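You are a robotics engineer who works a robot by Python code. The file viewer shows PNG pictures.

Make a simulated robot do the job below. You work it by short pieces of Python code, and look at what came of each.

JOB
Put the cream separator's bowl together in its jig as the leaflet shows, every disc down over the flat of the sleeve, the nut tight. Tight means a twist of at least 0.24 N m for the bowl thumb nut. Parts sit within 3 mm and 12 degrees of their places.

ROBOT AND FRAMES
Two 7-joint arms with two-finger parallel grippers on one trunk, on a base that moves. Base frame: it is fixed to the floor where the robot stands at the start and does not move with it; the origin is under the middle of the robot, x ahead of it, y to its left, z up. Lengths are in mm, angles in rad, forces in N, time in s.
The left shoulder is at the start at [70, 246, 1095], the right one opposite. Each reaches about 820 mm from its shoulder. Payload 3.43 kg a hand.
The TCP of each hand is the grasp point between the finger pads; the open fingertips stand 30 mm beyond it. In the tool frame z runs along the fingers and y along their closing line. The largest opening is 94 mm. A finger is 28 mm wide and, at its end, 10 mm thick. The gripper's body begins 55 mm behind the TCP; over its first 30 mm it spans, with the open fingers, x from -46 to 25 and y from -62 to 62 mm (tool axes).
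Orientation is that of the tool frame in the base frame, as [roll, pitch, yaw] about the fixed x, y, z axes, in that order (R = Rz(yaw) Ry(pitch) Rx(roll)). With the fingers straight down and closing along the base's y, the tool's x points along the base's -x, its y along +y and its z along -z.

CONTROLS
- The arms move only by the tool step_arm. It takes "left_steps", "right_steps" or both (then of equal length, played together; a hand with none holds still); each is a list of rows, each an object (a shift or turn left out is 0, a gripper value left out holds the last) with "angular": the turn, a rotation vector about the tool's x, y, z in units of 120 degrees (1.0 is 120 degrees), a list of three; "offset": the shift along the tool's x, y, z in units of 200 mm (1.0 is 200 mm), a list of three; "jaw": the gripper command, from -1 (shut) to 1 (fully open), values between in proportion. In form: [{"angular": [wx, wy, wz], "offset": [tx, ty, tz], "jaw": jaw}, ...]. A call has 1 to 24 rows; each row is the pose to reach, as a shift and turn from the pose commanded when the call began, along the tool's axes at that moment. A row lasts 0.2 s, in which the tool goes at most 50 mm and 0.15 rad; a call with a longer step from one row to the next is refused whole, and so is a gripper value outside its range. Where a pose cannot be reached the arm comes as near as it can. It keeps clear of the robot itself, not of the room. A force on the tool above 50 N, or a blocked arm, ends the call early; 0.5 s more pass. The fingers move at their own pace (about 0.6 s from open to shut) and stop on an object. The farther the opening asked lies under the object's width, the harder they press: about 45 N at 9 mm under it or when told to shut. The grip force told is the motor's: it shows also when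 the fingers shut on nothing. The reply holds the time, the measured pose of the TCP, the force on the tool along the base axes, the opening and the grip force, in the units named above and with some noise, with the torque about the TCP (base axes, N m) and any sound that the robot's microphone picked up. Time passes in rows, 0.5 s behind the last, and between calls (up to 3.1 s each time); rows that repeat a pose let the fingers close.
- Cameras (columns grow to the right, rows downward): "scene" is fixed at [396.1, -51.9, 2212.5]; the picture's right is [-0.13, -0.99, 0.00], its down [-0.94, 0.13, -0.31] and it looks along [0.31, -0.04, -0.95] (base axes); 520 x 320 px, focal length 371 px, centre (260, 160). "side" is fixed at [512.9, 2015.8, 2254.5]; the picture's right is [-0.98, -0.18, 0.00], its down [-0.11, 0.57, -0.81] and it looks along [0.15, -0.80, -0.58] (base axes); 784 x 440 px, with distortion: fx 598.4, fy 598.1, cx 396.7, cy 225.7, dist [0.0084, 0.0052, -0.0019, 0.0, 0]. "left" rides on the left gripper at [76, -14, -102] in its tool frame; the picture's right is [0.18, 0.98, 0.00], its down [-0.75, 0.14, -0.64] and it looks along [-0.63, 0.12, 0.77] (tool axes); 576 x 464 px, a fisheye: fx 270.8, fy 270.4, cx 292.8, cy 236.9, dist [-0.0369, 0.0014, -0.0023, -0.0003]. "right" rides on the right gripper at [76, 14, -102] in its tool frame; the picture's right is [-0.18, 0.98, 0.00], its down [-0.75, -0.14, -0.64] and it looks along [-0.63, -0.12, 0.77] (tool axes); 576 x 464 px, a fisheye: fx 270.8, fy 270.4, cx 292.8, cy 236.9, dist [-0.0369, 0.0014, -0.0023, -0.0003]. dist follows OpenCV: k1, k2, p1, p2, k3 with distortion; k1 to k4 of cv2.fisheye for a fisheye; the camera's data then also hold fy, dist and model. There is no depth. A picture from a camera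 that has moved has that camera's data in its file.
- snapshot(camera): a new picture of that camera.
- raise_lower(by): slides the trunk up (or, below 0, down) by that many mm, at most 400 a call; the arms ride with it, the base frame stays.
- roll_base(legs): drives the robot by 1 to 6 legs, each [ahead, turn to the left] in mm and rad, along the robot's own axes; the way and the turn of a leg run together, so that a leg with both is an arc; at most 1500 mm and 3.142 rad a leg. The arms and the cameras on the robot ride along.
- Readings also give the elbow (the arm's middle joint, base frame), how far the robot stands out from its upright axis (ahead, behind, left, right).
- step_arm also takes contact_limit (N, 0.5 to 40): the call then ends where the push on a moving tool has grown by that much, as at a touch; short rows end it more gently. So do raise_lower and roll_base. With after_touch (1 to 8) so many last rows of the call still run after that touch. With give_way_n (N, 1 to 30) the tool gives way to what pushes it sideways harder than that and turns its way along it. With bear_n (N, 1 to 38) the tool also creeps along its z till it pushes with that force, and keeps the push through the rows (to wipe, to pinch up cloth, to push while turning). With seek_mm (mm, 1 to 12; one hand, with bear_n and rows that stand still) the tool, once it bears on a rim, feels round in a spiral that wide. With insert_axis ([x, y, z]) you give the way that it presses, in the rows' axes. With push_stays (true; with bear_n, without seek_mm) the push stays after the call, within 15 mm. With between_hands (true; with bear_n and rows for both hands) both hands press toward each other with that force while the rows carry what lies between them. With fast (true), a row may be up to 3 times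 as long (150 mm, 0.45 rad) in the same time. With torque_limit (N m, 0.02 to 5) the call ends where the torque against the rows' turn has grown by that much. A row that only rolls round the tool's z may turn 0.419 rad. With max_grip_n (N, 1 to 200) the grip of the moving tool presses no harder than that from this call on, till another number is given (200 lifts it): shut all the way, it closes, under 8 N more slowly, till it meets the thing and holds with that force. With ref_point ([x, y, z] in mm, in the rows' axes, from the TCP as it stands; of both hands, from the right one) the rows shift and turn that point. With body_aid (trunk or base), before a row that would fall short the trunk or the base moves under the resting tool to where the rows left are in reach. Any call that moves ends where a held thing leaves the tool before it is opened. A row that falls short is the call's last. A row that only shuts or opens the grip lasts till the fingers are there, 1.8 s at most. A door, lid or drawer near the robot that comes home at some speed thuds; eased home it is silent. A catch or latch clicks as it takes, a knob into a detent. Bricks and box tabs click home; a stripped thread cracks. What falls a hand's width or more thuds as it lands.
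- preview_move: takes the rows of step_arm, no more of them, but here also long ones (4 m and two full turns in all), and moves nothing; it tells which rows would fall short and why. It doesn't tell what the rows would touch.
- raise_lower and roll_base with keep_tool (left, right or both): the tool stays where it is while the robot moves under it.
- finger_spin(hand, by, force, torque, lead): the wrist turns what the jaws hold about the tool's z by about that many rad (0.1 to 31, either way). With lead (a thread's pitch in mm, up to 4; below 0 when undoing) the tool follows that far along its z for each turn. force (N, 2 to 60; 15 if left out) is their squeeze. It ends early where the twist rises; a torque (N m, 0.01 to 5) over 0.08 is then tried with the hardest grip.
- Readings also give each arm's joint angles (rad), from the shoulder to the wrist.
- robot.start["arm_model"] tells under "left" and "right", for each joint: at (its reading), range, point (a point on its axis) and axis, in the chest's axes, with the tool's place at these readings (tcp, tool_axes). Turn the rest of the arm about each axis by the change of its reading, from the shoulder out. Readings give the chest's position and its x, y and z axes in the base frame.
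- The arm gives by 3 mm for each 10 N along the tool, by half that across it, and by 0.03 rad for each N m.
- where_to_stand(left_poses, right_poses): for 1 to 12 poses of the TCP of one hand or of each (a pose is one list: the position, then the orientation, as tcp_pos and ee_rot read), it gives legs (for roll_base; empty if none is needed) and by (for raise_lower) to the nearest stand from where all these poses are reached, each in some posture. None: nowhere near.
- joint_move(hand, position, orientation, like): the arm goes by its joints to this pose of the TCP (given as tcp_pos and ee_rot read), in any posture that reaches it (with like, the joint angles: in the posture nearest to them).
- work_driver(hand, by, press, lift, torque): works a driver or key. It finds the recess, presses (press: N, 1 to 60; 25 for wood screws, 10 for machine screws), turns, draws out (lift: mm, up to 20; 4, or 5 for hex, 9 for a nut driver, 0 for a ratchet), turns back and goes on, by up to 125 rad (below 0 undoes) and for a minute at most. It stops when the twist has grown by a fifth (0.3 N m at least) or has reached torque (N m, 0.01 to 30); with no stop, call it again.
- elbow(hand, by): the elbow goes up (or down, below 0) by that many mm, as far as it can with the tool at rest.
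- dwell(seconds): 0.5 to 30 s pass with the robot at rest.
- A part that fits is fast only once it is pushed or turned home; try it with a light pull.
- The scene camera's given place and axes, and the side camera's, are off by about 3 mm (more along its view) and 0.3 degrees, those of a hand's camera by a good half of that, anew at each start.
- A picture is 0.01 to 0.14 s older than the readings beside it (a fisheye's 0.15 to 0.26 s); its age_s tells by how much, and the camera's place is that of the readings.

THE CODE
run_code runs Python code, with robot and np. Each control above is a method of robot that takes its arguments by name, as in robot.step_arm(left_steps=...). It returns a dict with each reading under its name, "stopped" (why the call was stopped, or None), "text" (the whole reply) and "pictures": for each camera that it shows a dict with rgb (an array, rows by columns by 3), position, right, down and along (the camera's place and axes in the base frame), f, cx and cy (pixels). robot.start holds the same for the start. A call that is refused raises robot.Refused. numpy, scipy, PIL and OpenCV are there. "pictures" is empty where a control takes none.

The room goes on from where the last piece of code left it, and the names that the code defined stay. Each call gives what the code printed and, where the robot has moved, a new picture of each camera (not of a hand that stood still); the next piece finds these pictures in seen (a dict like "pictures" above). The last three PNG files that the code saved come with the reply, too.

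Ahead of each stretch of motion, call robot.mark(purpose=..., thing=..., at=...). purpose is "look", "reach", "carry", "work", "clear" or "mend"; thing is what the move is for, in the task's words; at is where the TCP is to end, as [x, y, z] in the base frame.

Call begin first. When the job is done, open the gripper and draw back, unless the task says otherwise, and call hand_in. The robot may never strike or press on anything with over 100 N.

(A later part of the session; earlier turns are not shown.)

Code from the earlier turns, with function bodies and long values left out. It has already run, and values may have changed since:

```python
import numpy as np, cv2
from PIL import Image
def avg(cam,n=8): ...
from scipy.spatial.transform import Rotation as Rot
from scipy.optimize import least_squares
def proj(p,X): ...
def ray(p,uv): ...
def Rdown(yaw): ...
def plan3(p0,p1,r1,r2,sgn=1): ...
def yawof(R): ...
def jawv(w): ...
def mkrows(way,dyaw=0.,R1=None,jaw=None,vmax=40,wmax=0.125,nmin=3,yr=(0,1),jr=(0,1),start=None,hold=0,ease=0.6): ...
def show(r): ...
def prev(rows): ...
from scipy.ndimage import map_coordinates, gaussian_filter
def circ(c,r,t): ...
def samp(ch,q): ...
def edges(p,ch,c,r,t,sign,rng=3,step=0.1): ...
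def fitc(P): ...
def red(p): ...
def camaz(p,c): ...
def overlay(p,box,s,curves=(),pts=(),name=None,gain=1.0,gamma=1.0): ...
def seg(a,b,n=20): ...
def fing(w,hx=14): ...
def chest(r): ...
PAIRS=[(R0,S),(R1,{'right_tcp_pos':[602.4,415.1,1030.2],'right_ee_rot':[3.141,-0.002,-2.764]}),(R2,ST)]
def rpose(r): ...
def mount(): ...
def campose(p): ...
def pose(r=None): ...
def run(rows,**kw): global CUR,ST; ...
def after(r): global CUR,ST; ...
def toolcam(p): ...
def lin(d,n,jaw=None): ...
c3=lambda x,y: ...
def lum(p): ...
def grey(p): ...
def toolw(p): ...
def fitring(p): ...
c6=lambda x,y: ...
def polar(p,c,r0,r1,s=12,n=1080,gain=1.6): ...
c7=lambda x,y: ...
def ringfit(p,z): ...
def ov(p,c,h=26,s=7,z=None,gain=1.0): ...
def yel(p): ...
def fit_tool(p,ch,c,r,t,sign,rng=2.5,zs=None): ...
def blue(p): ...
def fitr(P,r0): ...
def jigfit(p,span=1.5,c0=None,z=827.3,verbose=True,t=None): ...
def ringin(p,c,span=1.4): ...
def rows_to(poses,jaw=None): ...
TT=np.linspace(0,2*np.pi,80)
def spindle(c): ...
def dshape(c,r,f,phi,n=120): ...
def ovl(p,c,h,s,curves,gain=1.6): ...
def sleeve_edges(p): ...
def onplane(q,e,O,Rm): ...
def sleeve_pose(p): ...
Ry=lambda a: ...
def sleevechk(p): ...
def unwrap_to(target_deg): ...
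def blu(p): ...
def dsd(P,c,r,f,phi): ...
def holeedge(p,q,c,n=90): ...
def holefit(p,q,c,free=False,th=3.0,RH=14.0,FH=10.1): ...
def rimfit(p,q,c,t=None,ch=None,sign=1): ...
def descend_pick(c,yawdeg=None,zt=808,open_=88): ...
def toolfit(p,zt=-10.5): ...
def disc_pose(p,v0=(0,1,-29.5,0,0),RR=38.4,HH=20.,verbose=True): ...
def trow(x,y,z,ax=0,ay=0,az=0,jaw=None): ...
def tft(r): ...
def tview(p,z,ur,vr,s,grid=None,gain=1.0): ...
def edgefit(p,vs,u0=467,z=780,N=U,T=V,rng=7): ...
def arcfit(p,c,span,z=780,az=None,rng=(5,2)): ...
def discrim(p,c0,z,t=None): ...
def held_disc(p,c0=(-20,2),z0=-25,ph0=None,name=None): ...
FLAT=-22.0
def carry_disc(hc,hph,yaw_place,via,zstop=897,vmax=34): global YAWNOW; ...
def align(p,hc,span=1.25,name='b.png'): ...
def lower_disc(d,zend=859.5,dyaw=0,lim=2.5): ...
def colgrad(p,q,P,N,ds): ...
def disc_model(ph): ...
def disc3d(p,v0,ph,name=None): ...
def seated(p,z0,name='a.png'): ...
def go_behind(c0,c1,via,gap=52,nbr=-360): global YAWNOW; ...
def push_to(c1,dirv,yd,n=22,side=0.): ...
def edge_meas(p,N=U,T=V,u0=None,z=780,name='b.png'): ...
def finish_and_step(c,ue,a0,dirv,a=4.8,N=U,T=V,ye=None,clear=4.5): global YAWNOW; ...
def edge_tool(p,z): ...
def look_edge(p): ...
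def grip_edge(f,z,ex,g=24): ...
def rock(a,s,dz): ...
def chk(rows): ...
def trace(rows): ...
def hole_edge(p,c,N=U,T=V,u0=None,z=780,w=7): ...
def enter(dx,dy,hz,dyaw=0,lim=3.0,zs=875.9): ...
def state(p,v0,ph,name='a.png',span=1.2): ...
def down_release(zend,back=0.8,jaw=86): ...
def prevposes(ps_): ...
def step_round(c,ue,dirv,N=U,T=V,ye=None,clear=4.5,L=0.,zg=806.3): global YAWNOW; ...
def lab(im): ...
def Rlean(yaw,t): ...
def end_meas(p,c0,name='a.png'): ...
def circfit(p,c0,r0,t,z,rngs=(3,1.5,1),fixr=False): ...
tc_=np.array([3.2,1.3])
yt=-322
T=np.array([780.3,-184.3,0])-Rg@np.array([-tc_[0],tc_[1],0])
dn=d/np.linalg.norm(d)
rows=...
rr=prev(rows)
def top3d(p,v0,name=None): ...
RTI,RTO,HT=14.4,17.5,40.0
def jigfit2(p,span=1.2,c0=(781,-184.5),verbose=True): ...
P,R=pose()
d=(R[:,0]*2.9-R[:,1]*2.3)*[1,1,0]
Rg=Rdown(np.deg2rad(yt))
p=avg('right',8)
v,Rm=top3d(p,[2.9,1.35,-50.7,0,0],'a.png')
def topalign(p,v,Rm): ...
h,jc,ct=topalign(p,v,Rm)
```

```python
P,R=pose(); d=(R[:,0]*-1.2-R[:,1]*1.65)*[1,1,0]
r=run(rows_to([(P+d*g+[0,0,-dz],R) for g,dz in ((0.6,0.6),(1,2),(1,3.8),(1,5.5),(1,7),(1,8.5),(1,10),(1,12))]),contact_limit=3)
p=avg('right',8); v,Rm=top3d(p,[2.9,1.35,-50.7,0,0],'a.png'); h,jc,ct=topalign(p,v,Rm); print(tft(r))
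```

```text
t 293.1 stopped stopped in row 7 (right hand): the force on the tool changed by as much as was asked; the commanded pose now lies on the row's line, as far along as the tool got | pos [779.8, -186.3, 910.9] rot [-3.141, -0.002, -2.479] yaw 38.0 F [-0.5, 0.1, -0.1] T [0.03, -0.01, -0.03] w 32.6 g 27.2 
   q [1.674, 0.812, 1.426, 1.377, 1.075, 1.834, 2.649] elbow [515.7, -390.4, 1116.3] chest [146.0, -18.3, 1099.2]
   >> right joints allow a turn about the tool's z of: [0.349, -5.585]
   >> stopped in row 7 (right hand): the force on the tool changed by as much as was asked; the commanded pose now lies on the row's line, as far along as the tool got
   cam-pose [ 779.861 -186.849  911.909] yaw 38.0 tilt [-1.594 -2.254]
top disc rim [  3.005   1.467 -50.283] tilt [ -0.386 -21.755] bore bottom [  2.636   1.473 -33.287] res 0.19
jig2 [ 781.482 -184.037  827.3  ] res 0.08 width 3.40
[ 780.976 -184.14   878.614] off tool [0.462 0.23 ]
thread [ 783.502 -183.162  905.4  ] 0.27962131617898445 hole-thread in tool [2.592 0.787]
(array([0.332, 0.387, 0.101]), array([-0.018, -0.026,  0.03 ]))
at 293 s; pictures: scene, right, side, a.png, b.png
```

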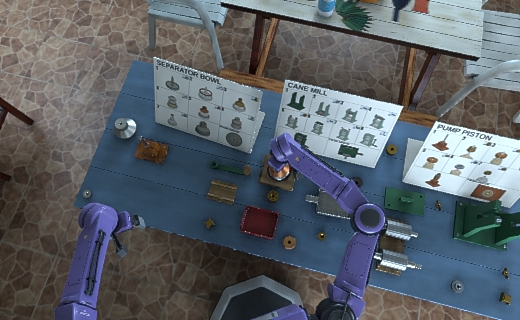

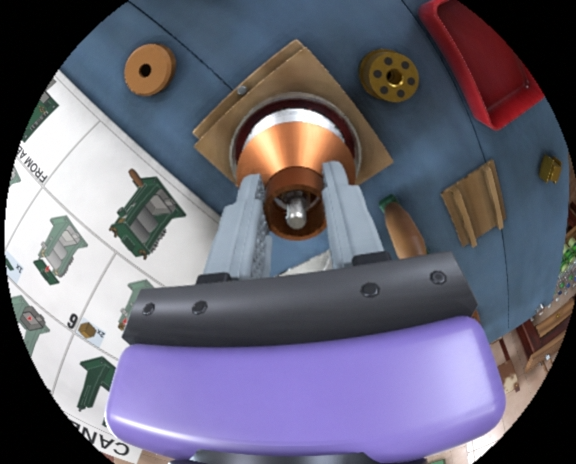

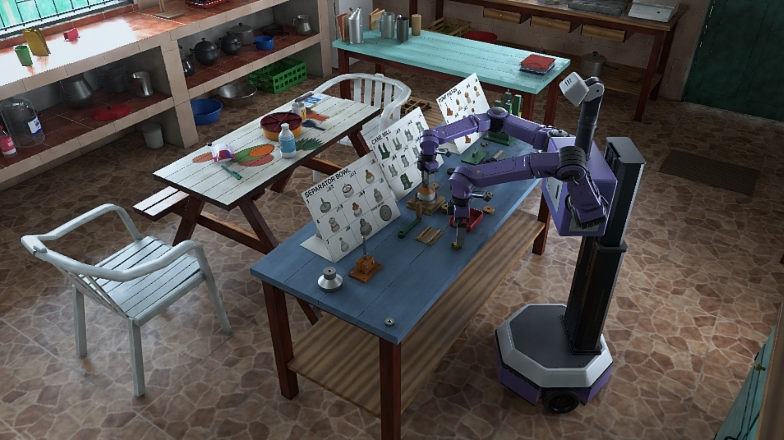

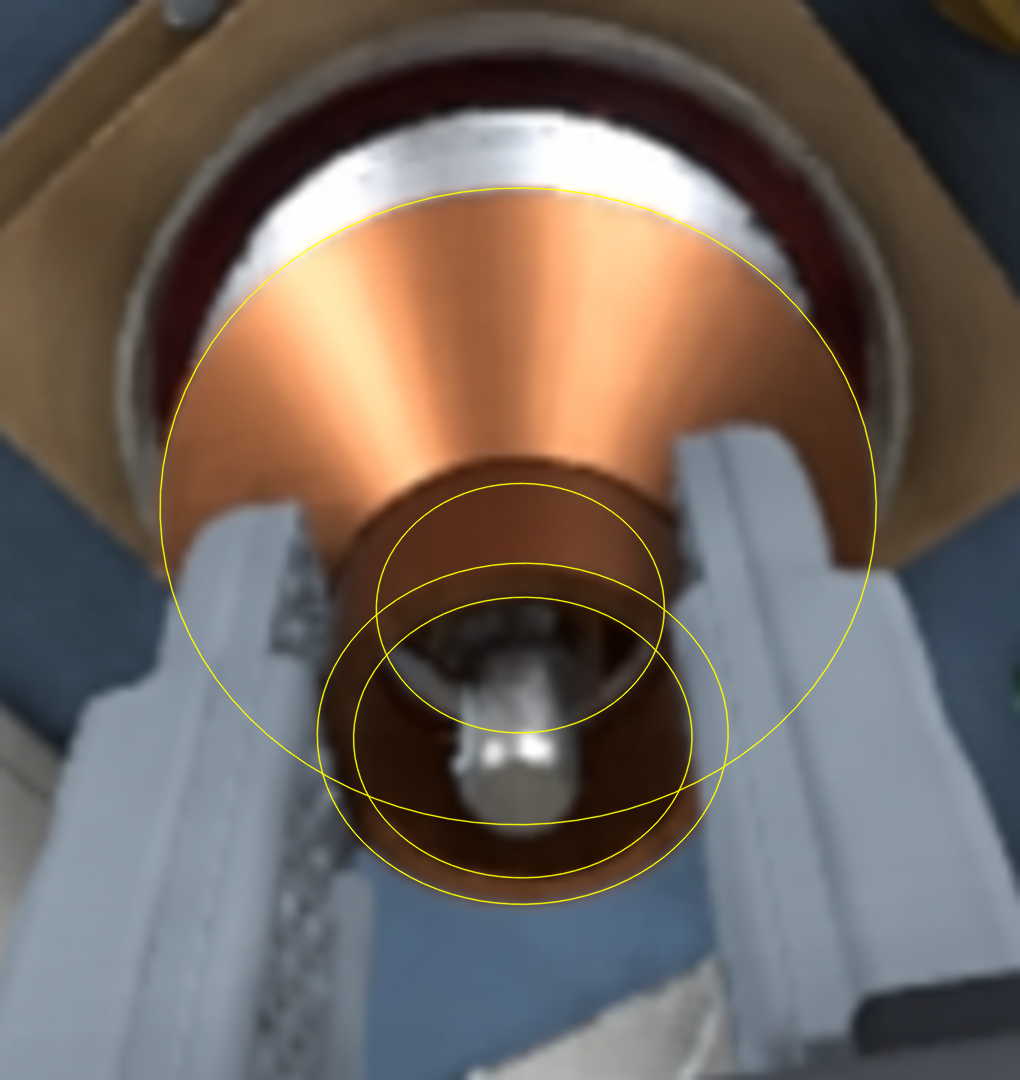

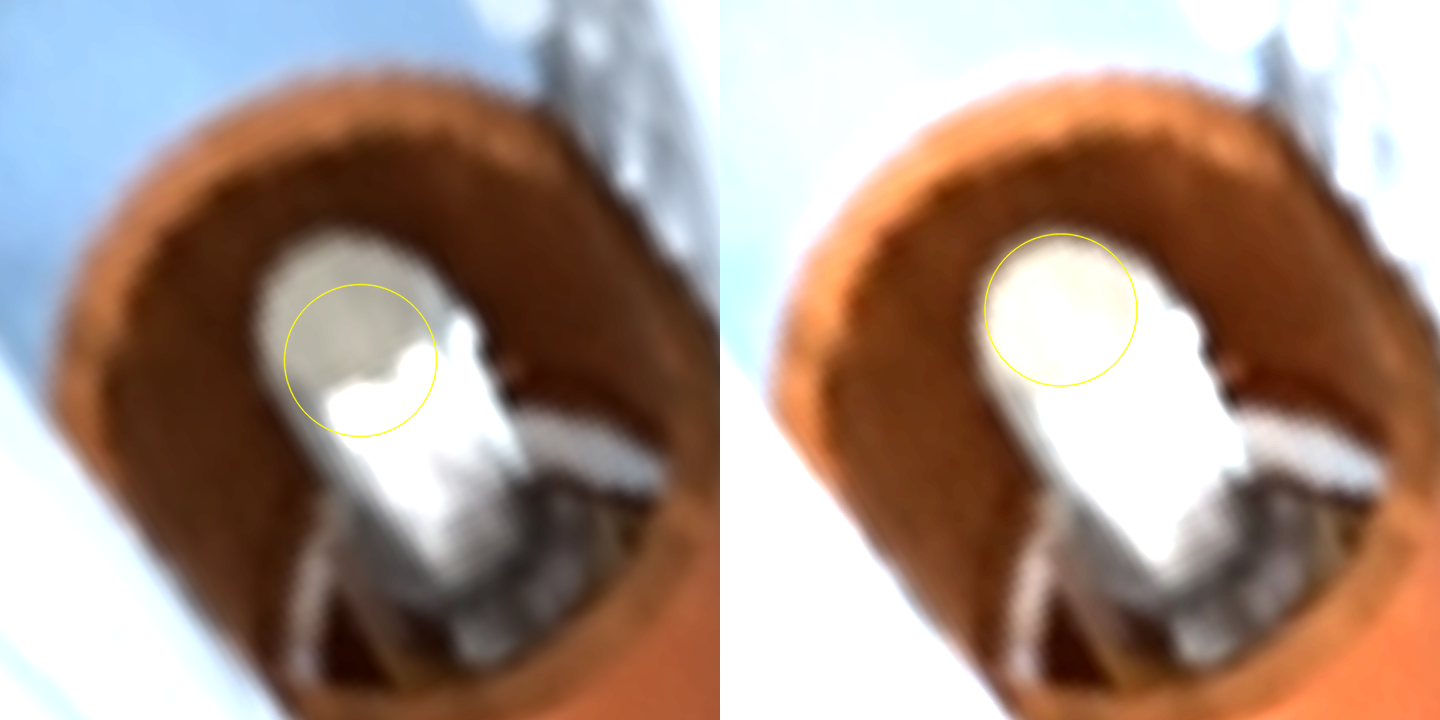

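```python
p=avg('right',16); q=toolw(p); cb=np.array([2.75,1.42,-33.6]); ph=np.deg2rad(FLAT-38.0)
Image.fromarray(np.hstack([ovl(q,cb,18,22,[circ(cb,13.95,TT),dshape(cb,13.4,10.2,ph)],3.5),ovl(q,cb,18,22,[],4.5)])).save('a.png')
L=lum(p)
for a_ in (-75,-65,-55,-45,-35,35,45,55,65,75):
    n_=np.array([np.cos(np.deg2rad(a_)),np.sin(np.deg2rad(a_)),0]); rs=np.arange(8,17,0.05); val=samp(gaussian_filter(p['rgb'][...,2].astype(float),0.3),proj(q,cb+rs[:,None]*n_)); g=np.gradient(gaussian_filter(val,3))
    print(a_,'rise %.2f fall %.2f'%(rs[g.argmax()],rs[g.argmin()]),'peak %.0f'%val.max(),'sleeve r %.2f'%min(13.4,10.2/max(0.01,np.cos(np.deg2rad(a_)-ph))))
pa=toolw(PAIRS[94][0]); d_=ray(pa,np.array([289.5,235.2]))[0]; 
for xa in (-18.6,):
    s_=(xa+4.8-pa['position'][0])/d_[0]; X=pa['position']+s_*d_; print('A: thread edge',X,'above hole underside',X[2]+6.7)
d_=ray(q,np.array([296.5,229.7]))[0]; s_=(-33.6+X[2]+6.7-q['position'][2])/d_[2]; print('now axis',q['position']+s_*d_-[4.8,0,0],'bore',cb)
```

```text
-75 rise 11.50 fall 14.15 peak 79 sleeve r 10.56
-65 rise 10.70 fall 14.10 peak 80 sleeve r 10.24
-55 rise 11.00 fall 14.10 peak 78 sleeve r 10.24
-45 rise 9.85 fall 14.00 peak 80 sleeve r 10.56
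-35 rise 10.90 fall 14.15 peak 142 sleeve r 11.25
35 rise 12.05 fall 14.00 peak 61 sleeve r 13.40
45 rise 11.95 fall 14.10 peak 55 sleeve r 13.40
55 rise 16.60 fall 14.05 peak 50 sleeve r 13.40
65 rise 15.70 fall 13.95 peak 135 sleeve r 13.40
75 rise 14.90 fall 8.15 peak 152 sleeve r 13.40
A: thread edge [-13.8     0.974  25.287] above hole underside 31.986725413301723
now axis [ 0.433  0.52  -1.613] bore [  2.75   1.42 -33.6 ]
at 293 s; pictures: a.png
```

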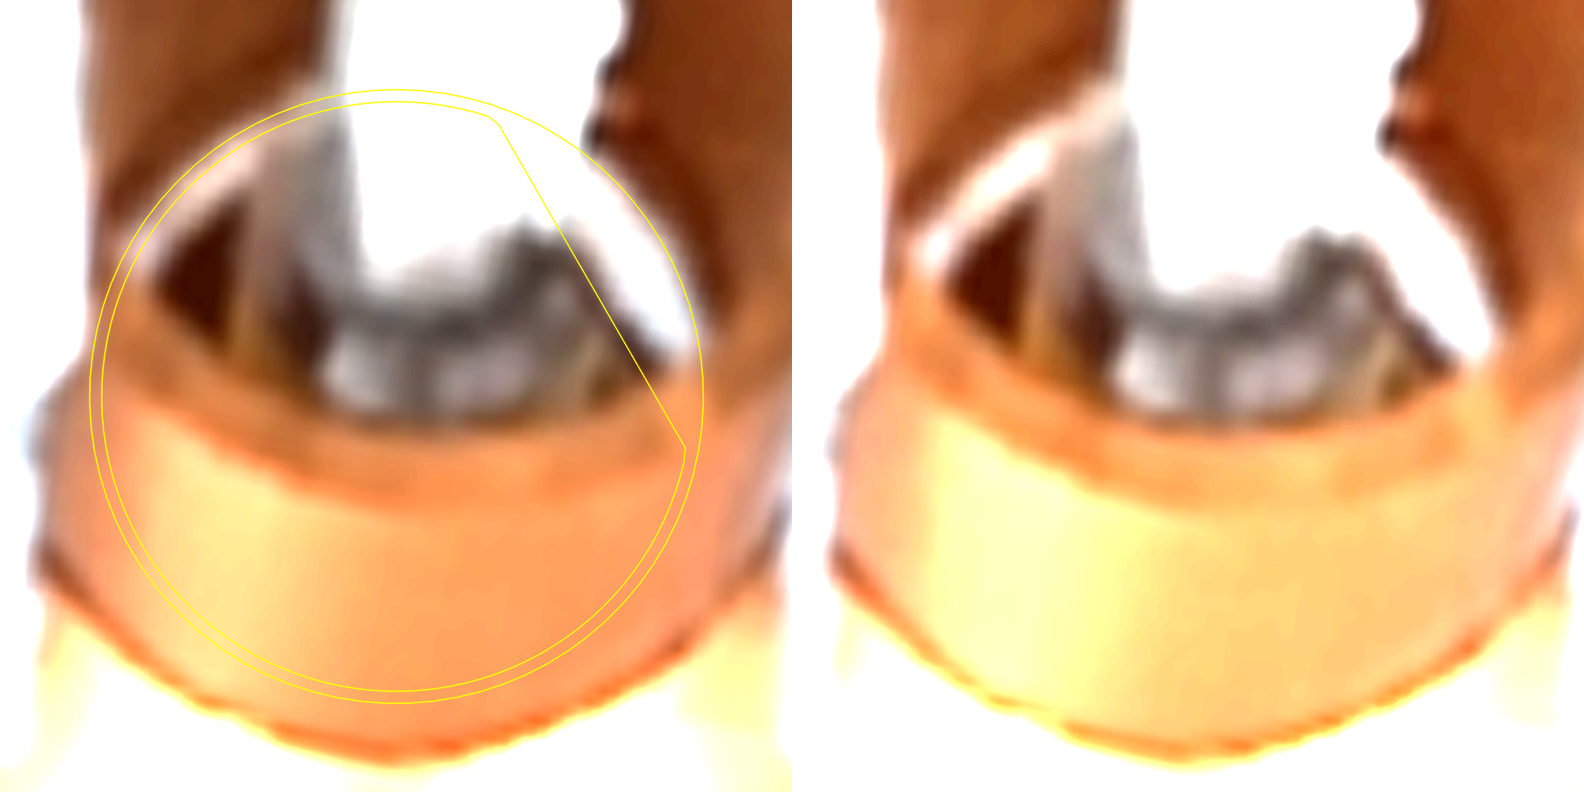

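```python
P,R=pose(); d=(R[:,0]*0.55-R[:,1]*1.15)*[1,1,0]
r=run(rows_to([(P+d*g+[0,0,-dz],R) for g,dz in ((0.7,-0.3),(1,0),(1,1.2),(1,2.6),(1,4.2),(1,6))]),contact_limit=3)
p=avg('right',10); v,Rm=top3d(p,[2.9,1.35,-50.7,0,0],'b.png'); q=toolw(p)
Image.fromarray(np.hstack([ovl(q,cb,18,22,[circ(cb,13.95,TT),dshape(cb,13.4,10.2,ph)],3.5),ovl(q,cb,18,22,[],4.5)])).save('a.png'); print(tft(r))
```

```text
t 294.7 stopped stopped in row 5 (right hand): the force on the tool changed by as much as was asked; the commanded pose now lies on the row's line, as far along as the tool got | pos [781.7, -189.2, 910.0] rot [-3.14, 0.0, -2.481] yaw 37.8 F [-0.7, 0.3, -0.3] T [0.04, 0.01, -0.01] w 32.6 g 26.9 
   q [1.674, 0.813, 1.424, 1.374, 1.075, 1.834, 2.646] elbow [515.7, -390.4, 1116.3] chest [146.0, -18.3, 1099.2]
   >> right joints allow a turn about the tool's z of: [0.349, -5.585]
   >> stopped in row 5 (right hand): the force on the tool changed by as much as was asked; the commanded pose now lies on the row's line, as far along as the tool got
   cam-pose [ 779.868 -188.221  910.754] yaw 38.0 tilt [-1.847 -3.3  ]
top disc rim [  2.955   1.462 -50.532] tilt [ -1.882 -13.047] bore bottom [  2.734   1.494 -33.533] res 0.26
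(array([0.366, 0.668, 0.3  ]), array([-0.038, -0.017,  0.01 ]))
at 295 s; pictures: scene, side, b.png, a.png
```

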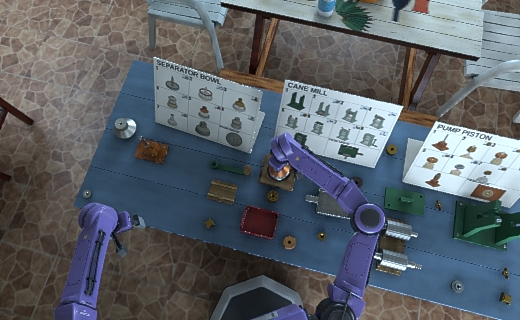

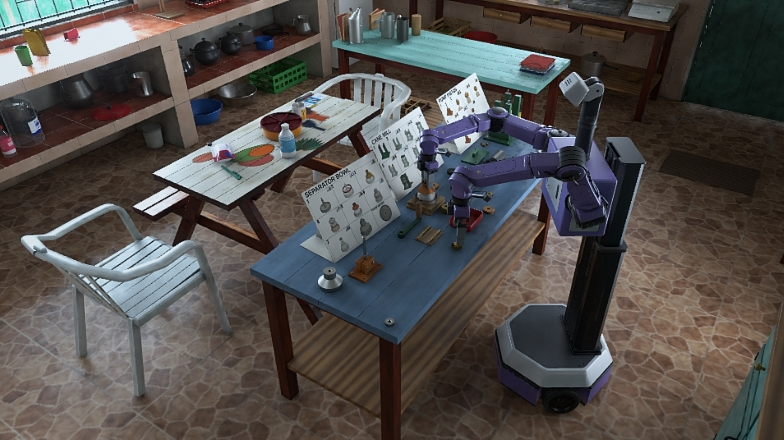

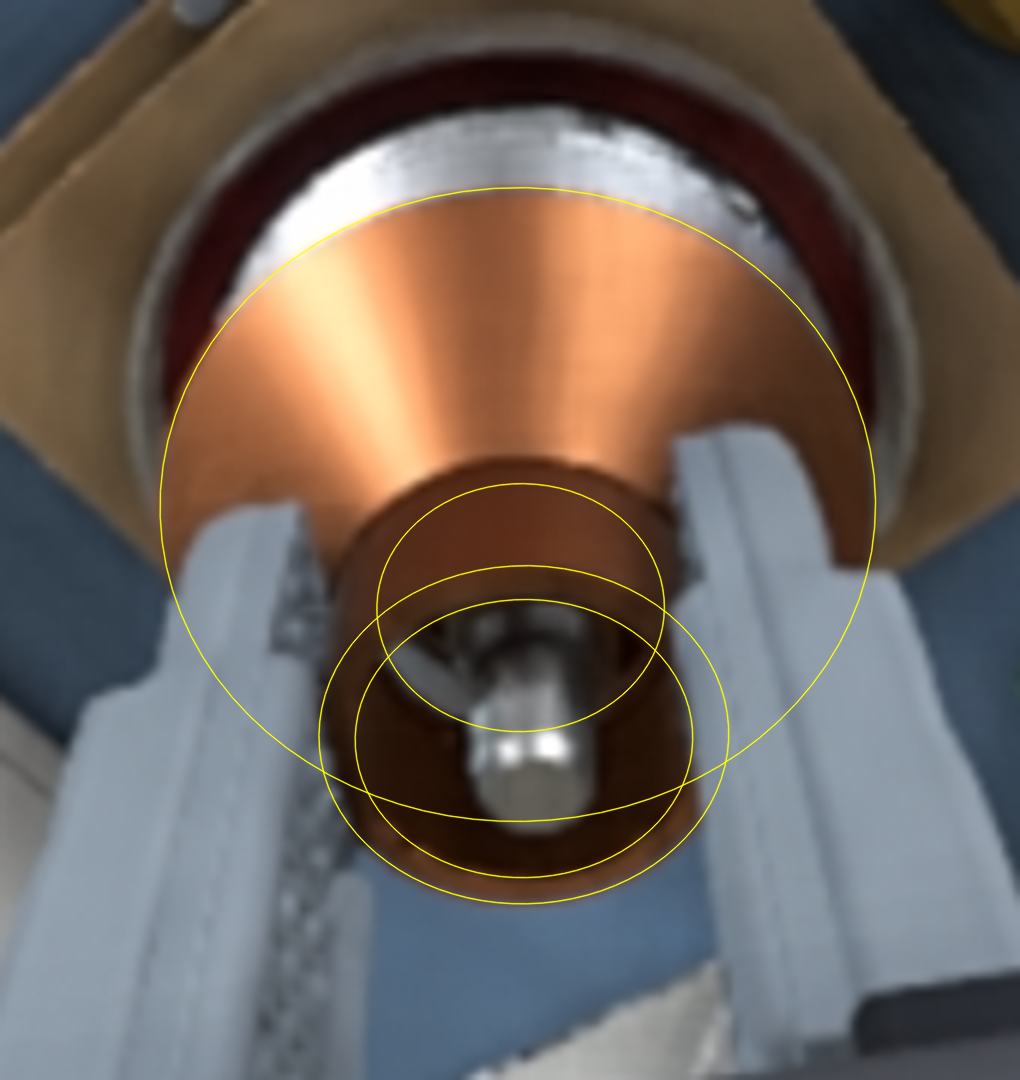

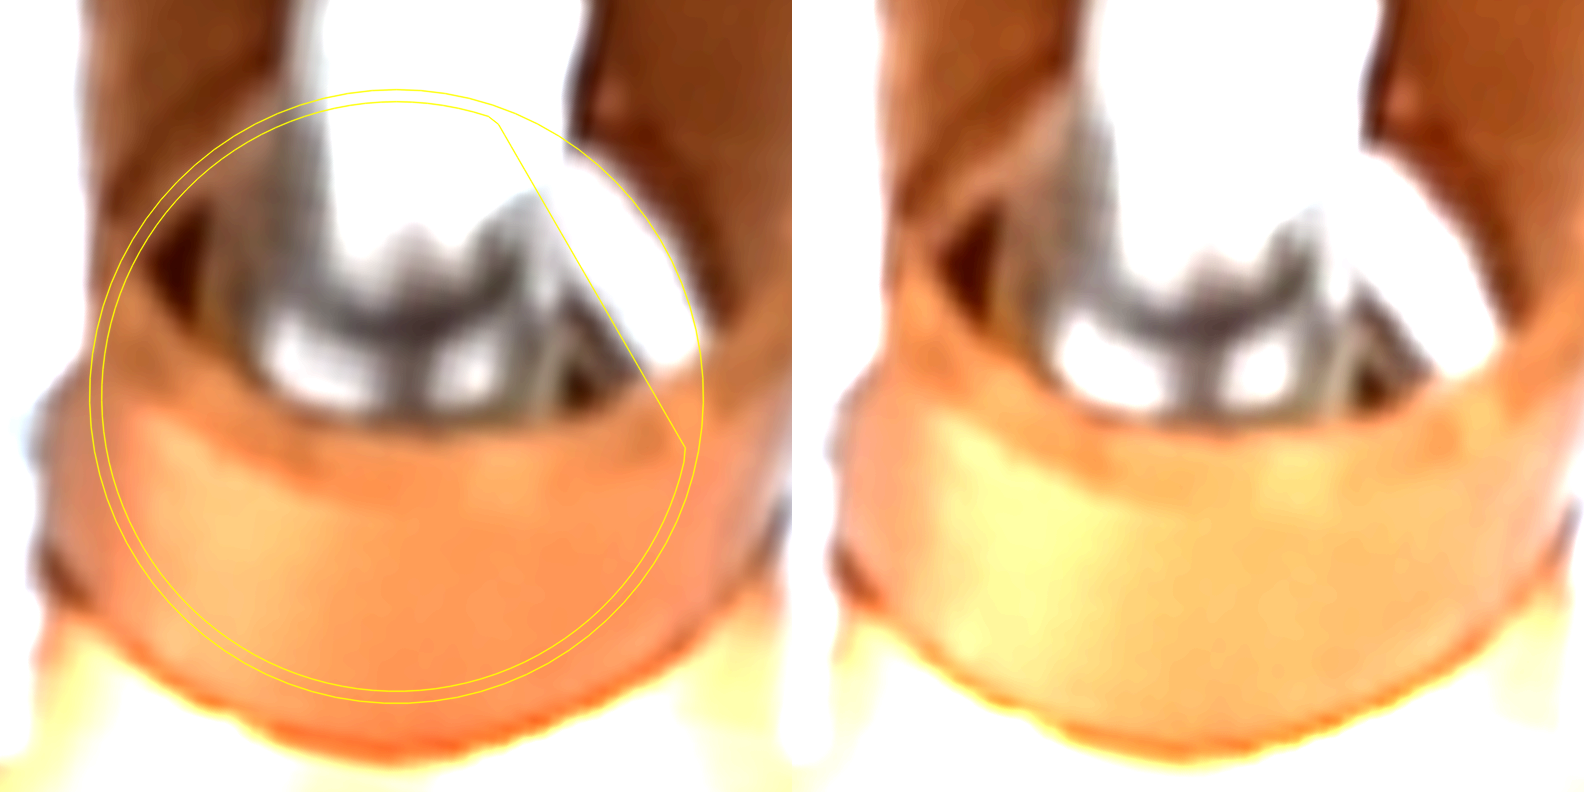

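```python
p=avg('right',20); q=toolw(p)
B_=gaussian_filter(p['rgb'][...,2].astype(float),0.3)
for a_ in (-78,-70,-62,-54,-46,-38,38,44,50,56,62):
    n_=np.array([np.cos(np.deg2rad(a_)),np.sin(np.deg2rad(a_)),0]); rs=np.arange(8,16.01,0.5); val=samp(B_,proj(q,cb+rs[:,None]*n_))
    print(a_,np.round(val).astype(int),'sleeve r %.1f'%min(13.4,10.2/max(0.01,np.cos(np.deg2rad(a_)-ph))))
print(rs)
d_=ray(q,np.array([210+532/6,90+832/6]))[0]
for Hh in (30.5,32): s_=(-33.6+Hh-q['position'][2])/d_[2]; print('axis',q['position']+s_*d_-[4.8,0,0],'bore',cb)
P,R=pose(); Rw=R@np.diag([-1,1,-1.]); jc=jigfit2(p,1.2); h=P+Rw@cb; print('off tool',R[:2,:2].T@(h-jc)[:2])
Image.fromarray(np.hstack([ovl(q,cb,18,22,[circ(cb,13.95,TT),dshape(cb,13.4,10.2,ph)],1.8),ovl(q,np.array([2.9,1.4,-50.6]),60,6.6,[],1.2)])).save('a.png')
```

```text
-78 [20 18 18 17 22 38 58 76 88 93 94 86 64 37 18 13 16] sleeve r 10.7
-70 [31 26 18 18 36 60 77 86 90 92 91 80 56 27  9  4  6] sleeve r 10.4
-62 [39 31 26 36 57 72 80 83 86 89 89 80 59 34 15  5  3] sleeve r 10.2
-54 [55 61 55 52 63 76 83 84 84 85 81 69 48 25 11  5  2] sleeve r 10.3
-46 [35 46 55 60 63 69 75 78 80 82 80 70 49 27 11  5  2] sleeve r 10.5
-38 [27 34 42 49 55 61 67 73 76 78 76 63 42 21  8  5  8] sleeve r 11.0
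38 [25 22 19 18 19 19 19 19 19 20 21 20 15 10  7  5  4] sleeve r 13.4
44 [24 21 19 18 17 16 15 15 12 12 17 21 18 12  8  5  5] sleeve r 13.4
50 [21 17 15 14 14 14 10  3  0  4 11 15 15 11  7  4  6] sleeve r 13.4
56 [17 12 12 14 15 10  1  0  0  2  9 14 13 10  7  7 17] sleeve r 13.4
62 [15 12 12 13  9  1  0  0 -1  1  9 14 17 19 22 35 67] sleeve r 13.4
[ 8.   8.5  9.   9.5 10.  10.5 11.  11.5 12.  12.5 13.  13.5 14.  14.5 15.  15.5 16. ]
axis [ 1.153  1.503 -3.1  ] bore [  2.75   1.42 -33.6 ]
axis [-0.018  1.679 -1.6  ] bore [  2.75   1.42 -33.6 ]
jig2 [ 780.914 -184.263  827.3  ] res 0.15 width 2.80
off tool [ 0.627 -1.105]
Traceback (most recent call last):
  File "code143", line 10, in <module>
    Image.fromarray(np.hstack([ovl(q,cb,18,22,[circ(cb,13.95,TT),dshape(cb,13.4,10.2,ph)],1.8),ovl(q,np.array([2.9,1.4,-50.6]),60,6.6,[],1.2)])).save('a.png')
                                                                                               ~~~^^^^^^^^^^^^^^^^^^^^^^^^^^^^^^^^^^^^^^^^^^^
  File "code42", line 6, in ovl
    im=np.ascontiguousarray(ov(p,c,h,s,gain=gain))
                            ~~^^^^^^^^^^^^^^^^^^^
  File "code30", line 5, in ov
    return np.clip(im*gain,0,255).astype(np.uint8)[:2*h*s,:2*h*s]
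           ~~~~~~~~~~~~~~~~~~~~~~~~~~~~~~~~~~~~~~~^^^^^^^^^^^^^^^
TypeError: slice indices must be integers or None or have an __index__ method
at 295 s; pictures: none, as the robot has not moved
```

```python
s_=robot.snapshot(camera='right'); print([k for k in s_.keys()][:30])
def ftmean(n=30):
    F=[];T_=[]
    for i in range(n):
        s_=robot.snapshot(camera='right')
        if 'right_force' not in s_: return None
        F.append(s_['right_force']); T_.append(s_['right_ft_torque'])
    R=pose()[1]; F=np.array(F); T_=np.array(T_); return R.T@F.mean(0),R.T@T_.mean(0),F.std(0),T_.std(0),s_['time_s']
print(ftmean())
```

```text
['stopped', 'text', 'taken', 'pictures']
None
at 295 s; pictures: none, as the robot has not moved
```

```python
robot.mark(purpose='work',thing='top disc pressed onto the sleeve',at=[780,-188,907])
r=run([trow(0,0,1.2,jaw=20),trow(0,0,2.4,jaw=20)]+[trow(0,0,3.2,jaw=20)]*4,max_grip_n=42)
F,T_=tft(r); print('tool F',F,'T',T_)
if F[2]<-3:
    zc=0.0336; x=(zc*F[0]-T_[1])/F[2]; y=(T_[0]+zc*F[1])/F[2]; print('contact in tool x,y mm',x*1000,y*1000)
p=avg('right',10); v,Rm=top3d(p,[2.9,1.35,-50.7,0,0],'b.png'); q=toolw(p)
Image.fromarray(np.hstack([ovl(q,cb,18,22,[circ(cb,13.95,TT),dshape(cb,13.4,10.2,ph)],3.5),ovl(q,cb,18,22,[],2.0)])).save('a.png')
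```

```text
t 295.9 stopped None | pos [781.6, -189.5, 910.0] rot [-3.138, 0.002, -2.481] yaw 37.8 F [-0.2, 0.0, 5.6] T [0.06, 0.06, -0.02] w 32.1 g 44.5 
   q [1.672, 0.813, 1.426, 1.372, 1.075, 1.831, 2.646] elbow [515.7, -390.4, 1116.3] chest [146.9, -18.9, 1099.7]
   >> right joints allow a turn about the tool's z of: [0.349, -5.585]
   cam-pose [ 779.735 -188.564  910.685] yaw 38.0 tilt [-0.343 -2.531]
tool F [ 0.168  0.113 -5.6  ] T [-0.084  0.01   0.02 ]
contact in tool x,y mm 0.8534307705711092 14.366752418021685
top disc rim [  2.922   1.44  -50.346] tilt [  0.832 -15.913] bore bottom [  2.652   1.426 -33.348] res 0.27
at 296 s; pictures: scene, side, b.png, a.png
```

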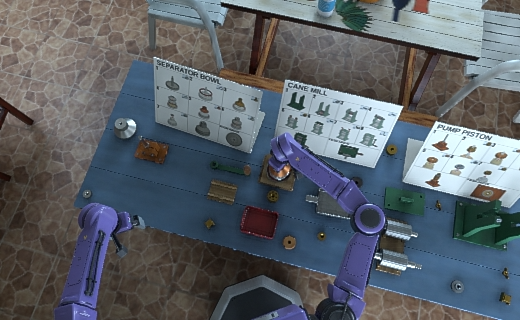

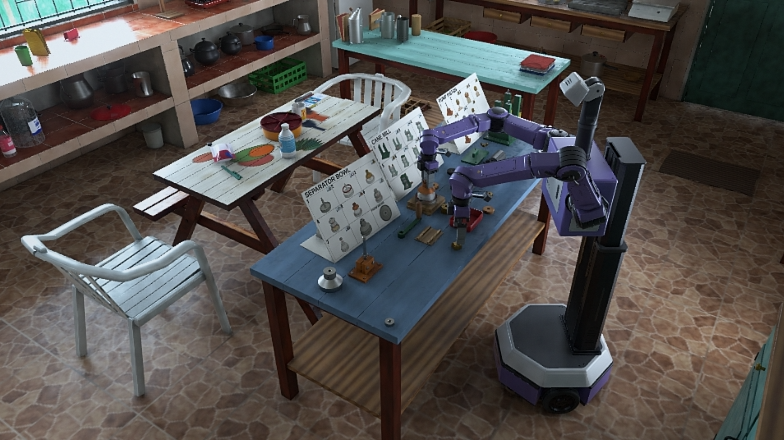

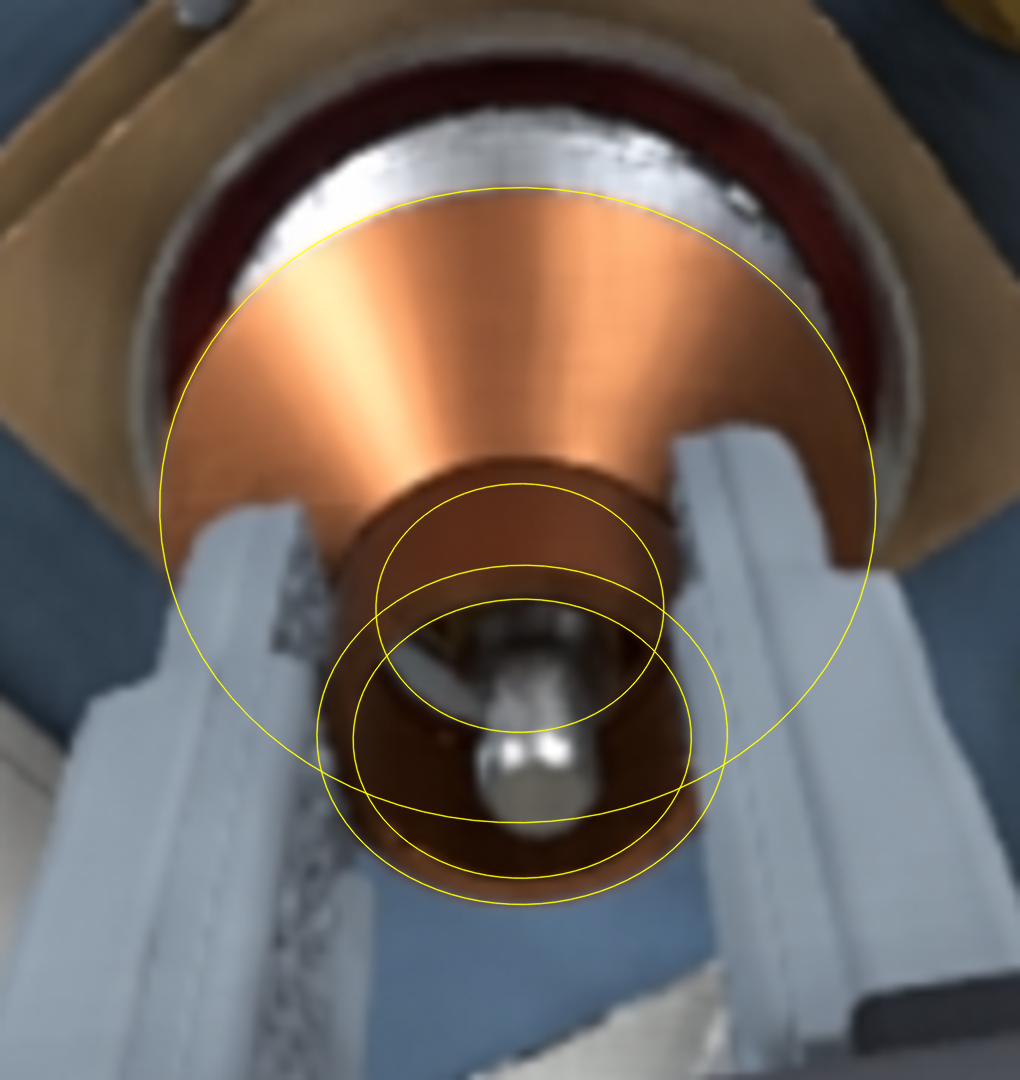

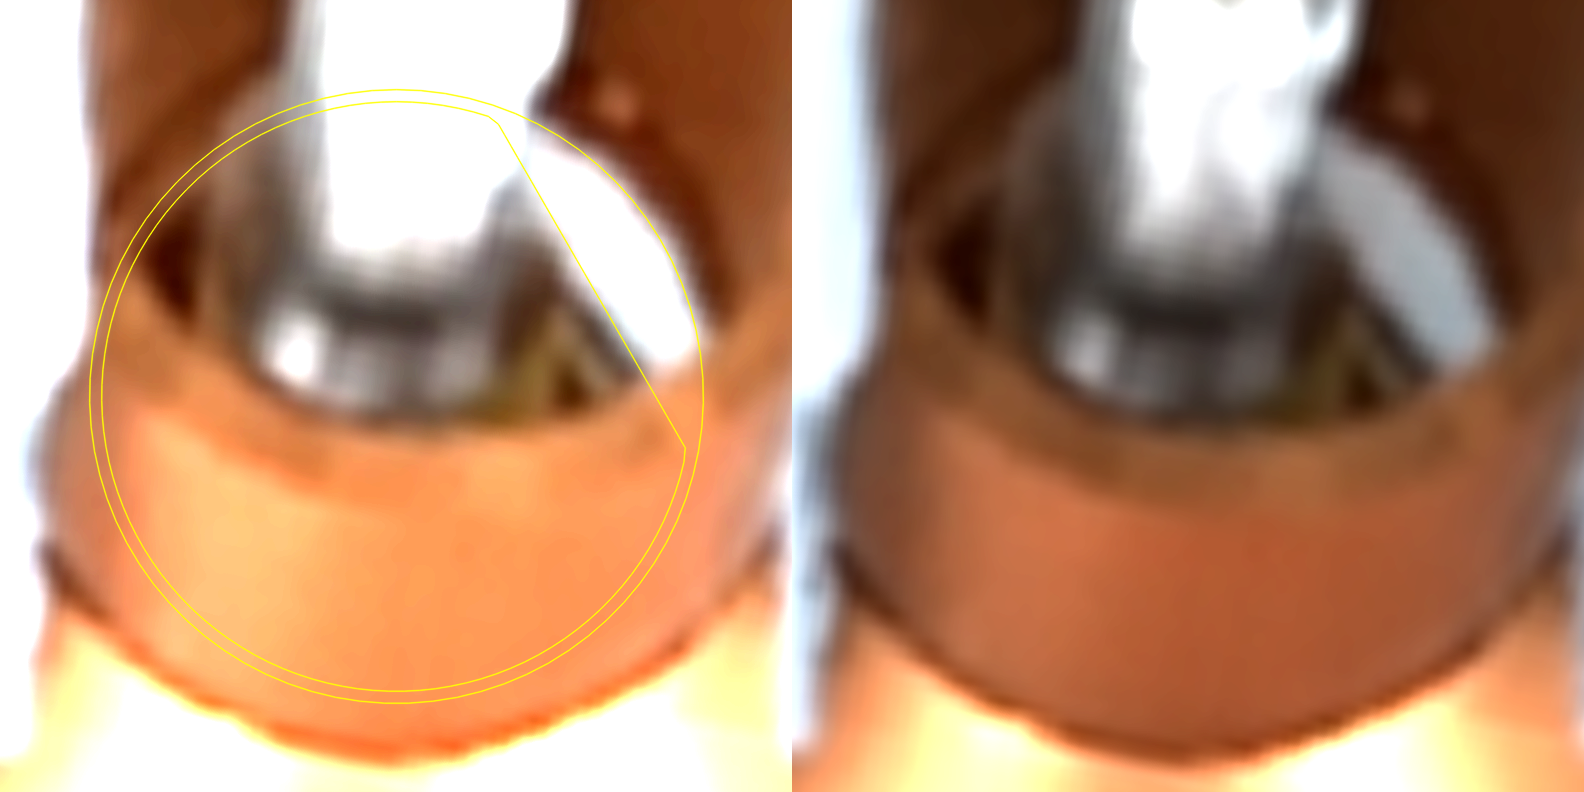

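```python
r=run([trow(0.2,0.8,0)]*2) if False else None
r=run([trow(0,0,0)]*3,bear_n=8,seek_mm=3)
print(r['text'].split('\n')[-6:]); print(tft(r))
p=avg('right',10); v,Rm=top3d(p,[2.9,1.35,-50.7,0,0],'b.png'); P,R=pose(); Rw=R@np.diag([-1,1,-1.]); print('rim at',P+Rw@v[:3])
```

```text
t 312.5 stopped None | pos [779.3, -189.3, 909.9] rot [3.14, 0.006, -2.469] yaw 38.5 F [2.5, 2.1, 7.5] T [0.2, -0.1, 0.01] w 32.1 g 43.6 
   q [1.677, 0.827, 1.415, 1.388, 1.089, 1.815, 2.644] elbow [515.0, -394.6, 1117.9] chest [146.8, -18.8, 1100.0]
   >> right joints allow a turn about the tool's z of: [0.349, -5.585]
   >> the right tool went since the first touch: [-1.5, -1.1, -0.7]
   cam-pose [ 776.987 -188.48   910.746] yaw 38.5 tilt [4.286 4.097]
['the right tool went since the first touch: [-1.5, -1.1, -0.7]', 'trunk travel left (down, up): [-679.0, 161.0]', 'robot x, y, heading: [147.4, -21.5, 0.19]', 'stands out: [635.0, 272.0, 409.0, 508.0]', 'chest position: [146.8, -18.8, 1100.0]', 'chest axes: [[0.9816, 0.1911, 0.0002], [-0.1911, 0.9816, -0.001], [-0.0004, 0.0009, 1.0]]']
(array([-3.308,  0.093, -7.481]), array([-0.094, -0.203, -0.01 ]))
top disc rim [  2.992   1.442 -50.458] tilt [  0.399 -14.222] bore bottom [  2.75    1.435 -33.459] res 0.23
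rim at [ 778.649 -185.282  860.308]
at 312 s; pictures: scene, side, b.png
```

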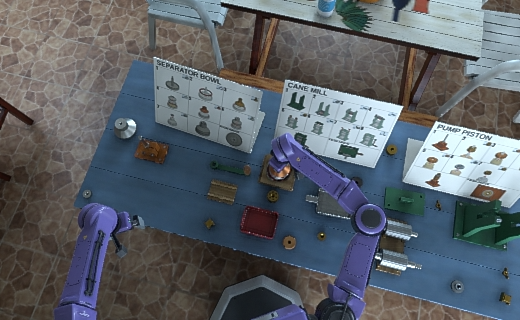

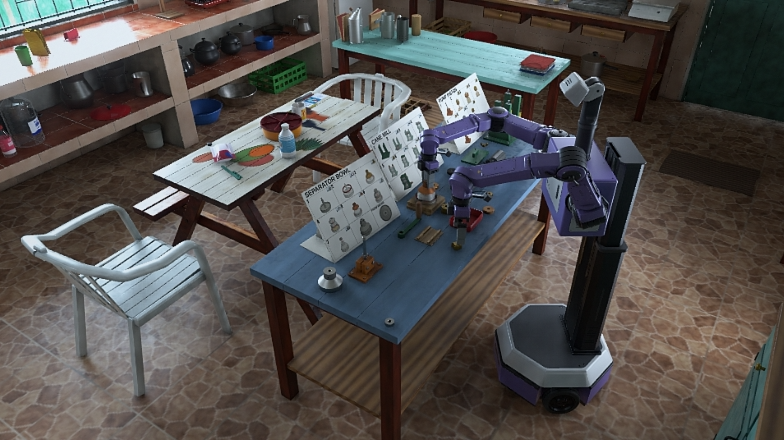

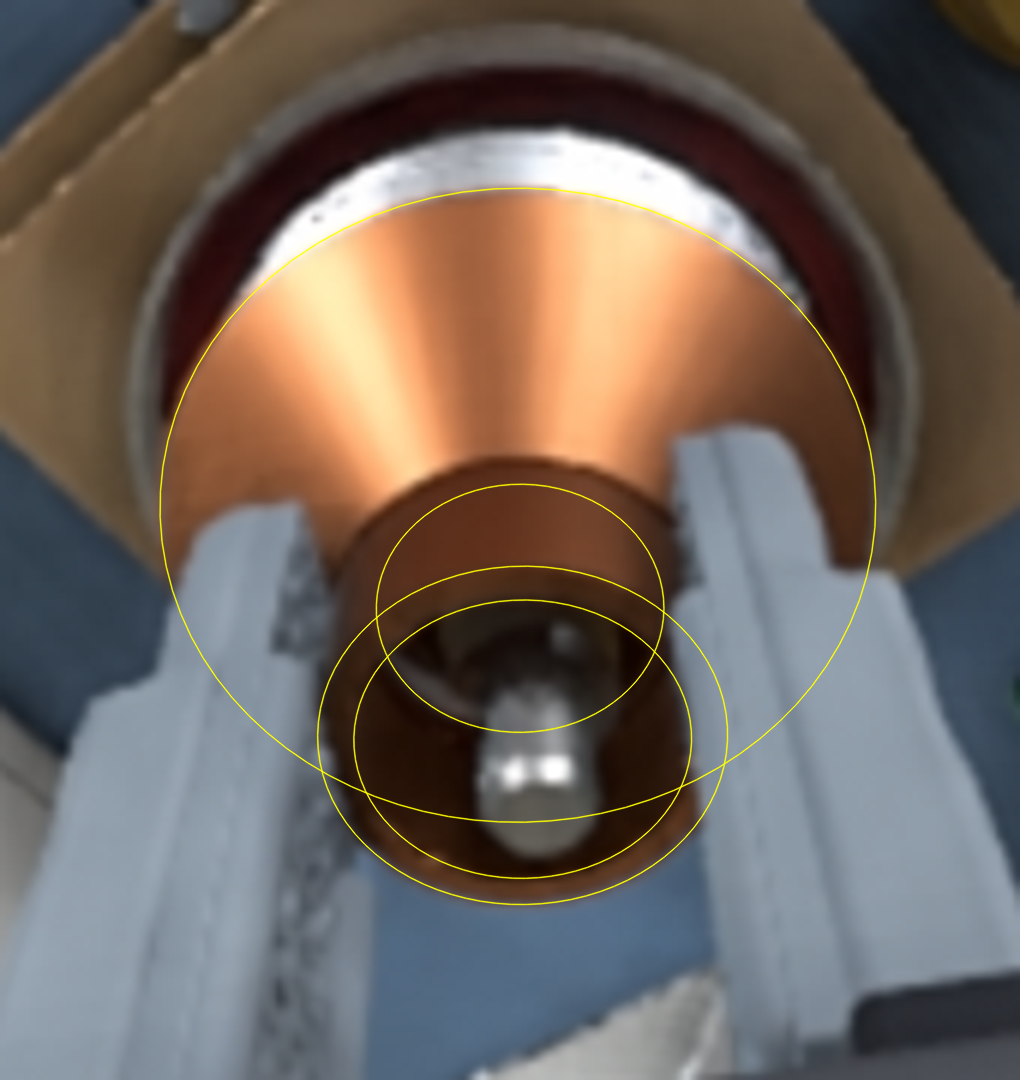

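```python
robot.mark(purpose='mend',thing='top disc resting on the sleeve top',at=[780,-187,911])
r=run([trow(0,0,-2),trow(-0.8,0.3,-3.6),trow(-2.2,0.8,-3.8),trow(-2.6,0.9,-3.6)])
def toplook(name='a.png'):
    p=avg('right',12); q=toolw(p); P,R=pose(); Rw=R@np.diag([-1,1,-1.]); jc=jigfit2(p,1.2); h=P+Rw@cb; print('hole',h,'off tool',R[:2,:2].T@(h-jc)[:2])
    B_=gaussian_filter(p['rgb'][...,2].astype(float),0.3)
    for a_ in (-76,-68,-60,44,52):
        n_=np.array([np.cos(np.deg2rad(a_)),np.sin(np.deg2rad(a_)),0]); rs=np.arange(8,16.01,0.5); print(a_,np.round(samp(B_,proj(q,cb+rs[:,None]*n_))).astype(int))
    v,Rm=top3d(p,[2.9,1.35,-50.7,0,0],'b.png')
    Image.fromarray(np.hstack([ovl(q,cb,18,22,[circ(cb,13.95,TT),dshape(cb,13.4,10.2,ph)],3.5),ovl(q,cb,18,22,[],2.0)])).save(name); return p
p=toplook()
```

```text
t 313.4 stopped None | pos [779.2, -189.2, 910.1] rot [3.14, 0.0, -2.473] yaw 38.3 F [0.6, 0.2, 1.5] T [0.06, 0.03, -0.01] w 32.1 g 44.2 
   q [1.681, 0.819, 1.412, 1.382, 1.087, 1.826, 2.644] elbow [514.0, -394.8, 1120.1] chest [147.5, -18.7, 1099.3]
   >> right joints allow a turn about the tool's z of: [0.349, -5.585]
   cam-pose [ 778.516 -188.824  909.593] yaw 38.2 tilt [-4.026 -0.846]
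jig2 [ 781.006 -183.819  827.3  ] res 0.14 width 3.50
hole [ 779.664 -186.036  875.986] off tool [ 2.426 -0.913]
-76 [14  8  5  7 12 15 16 14 19 33 45 48 37 21 11  9 12]
-68 [21 15  8  8 12 14 16 25 44 59 65 58 40 20  7  2  3]
-60 [25 23 18 15 14 18 31 49 66 75 75 65 44 23  9  3  2]
44 [42 36 31 26 21 20 20 19 14  6  2  1  4  7  8  6  5]
52 [27 21 18 17 17 17 10  2  0  0  0  2  6  9  8  5  7]
top disc rim [  2.967   1.425 -50.432] tilt [ -1.284 -14.15 ] bore bottom [  2.726   1.447 -33.434] res 0.26
at 313 s; pictures: scene, side, b.png, a.png
```

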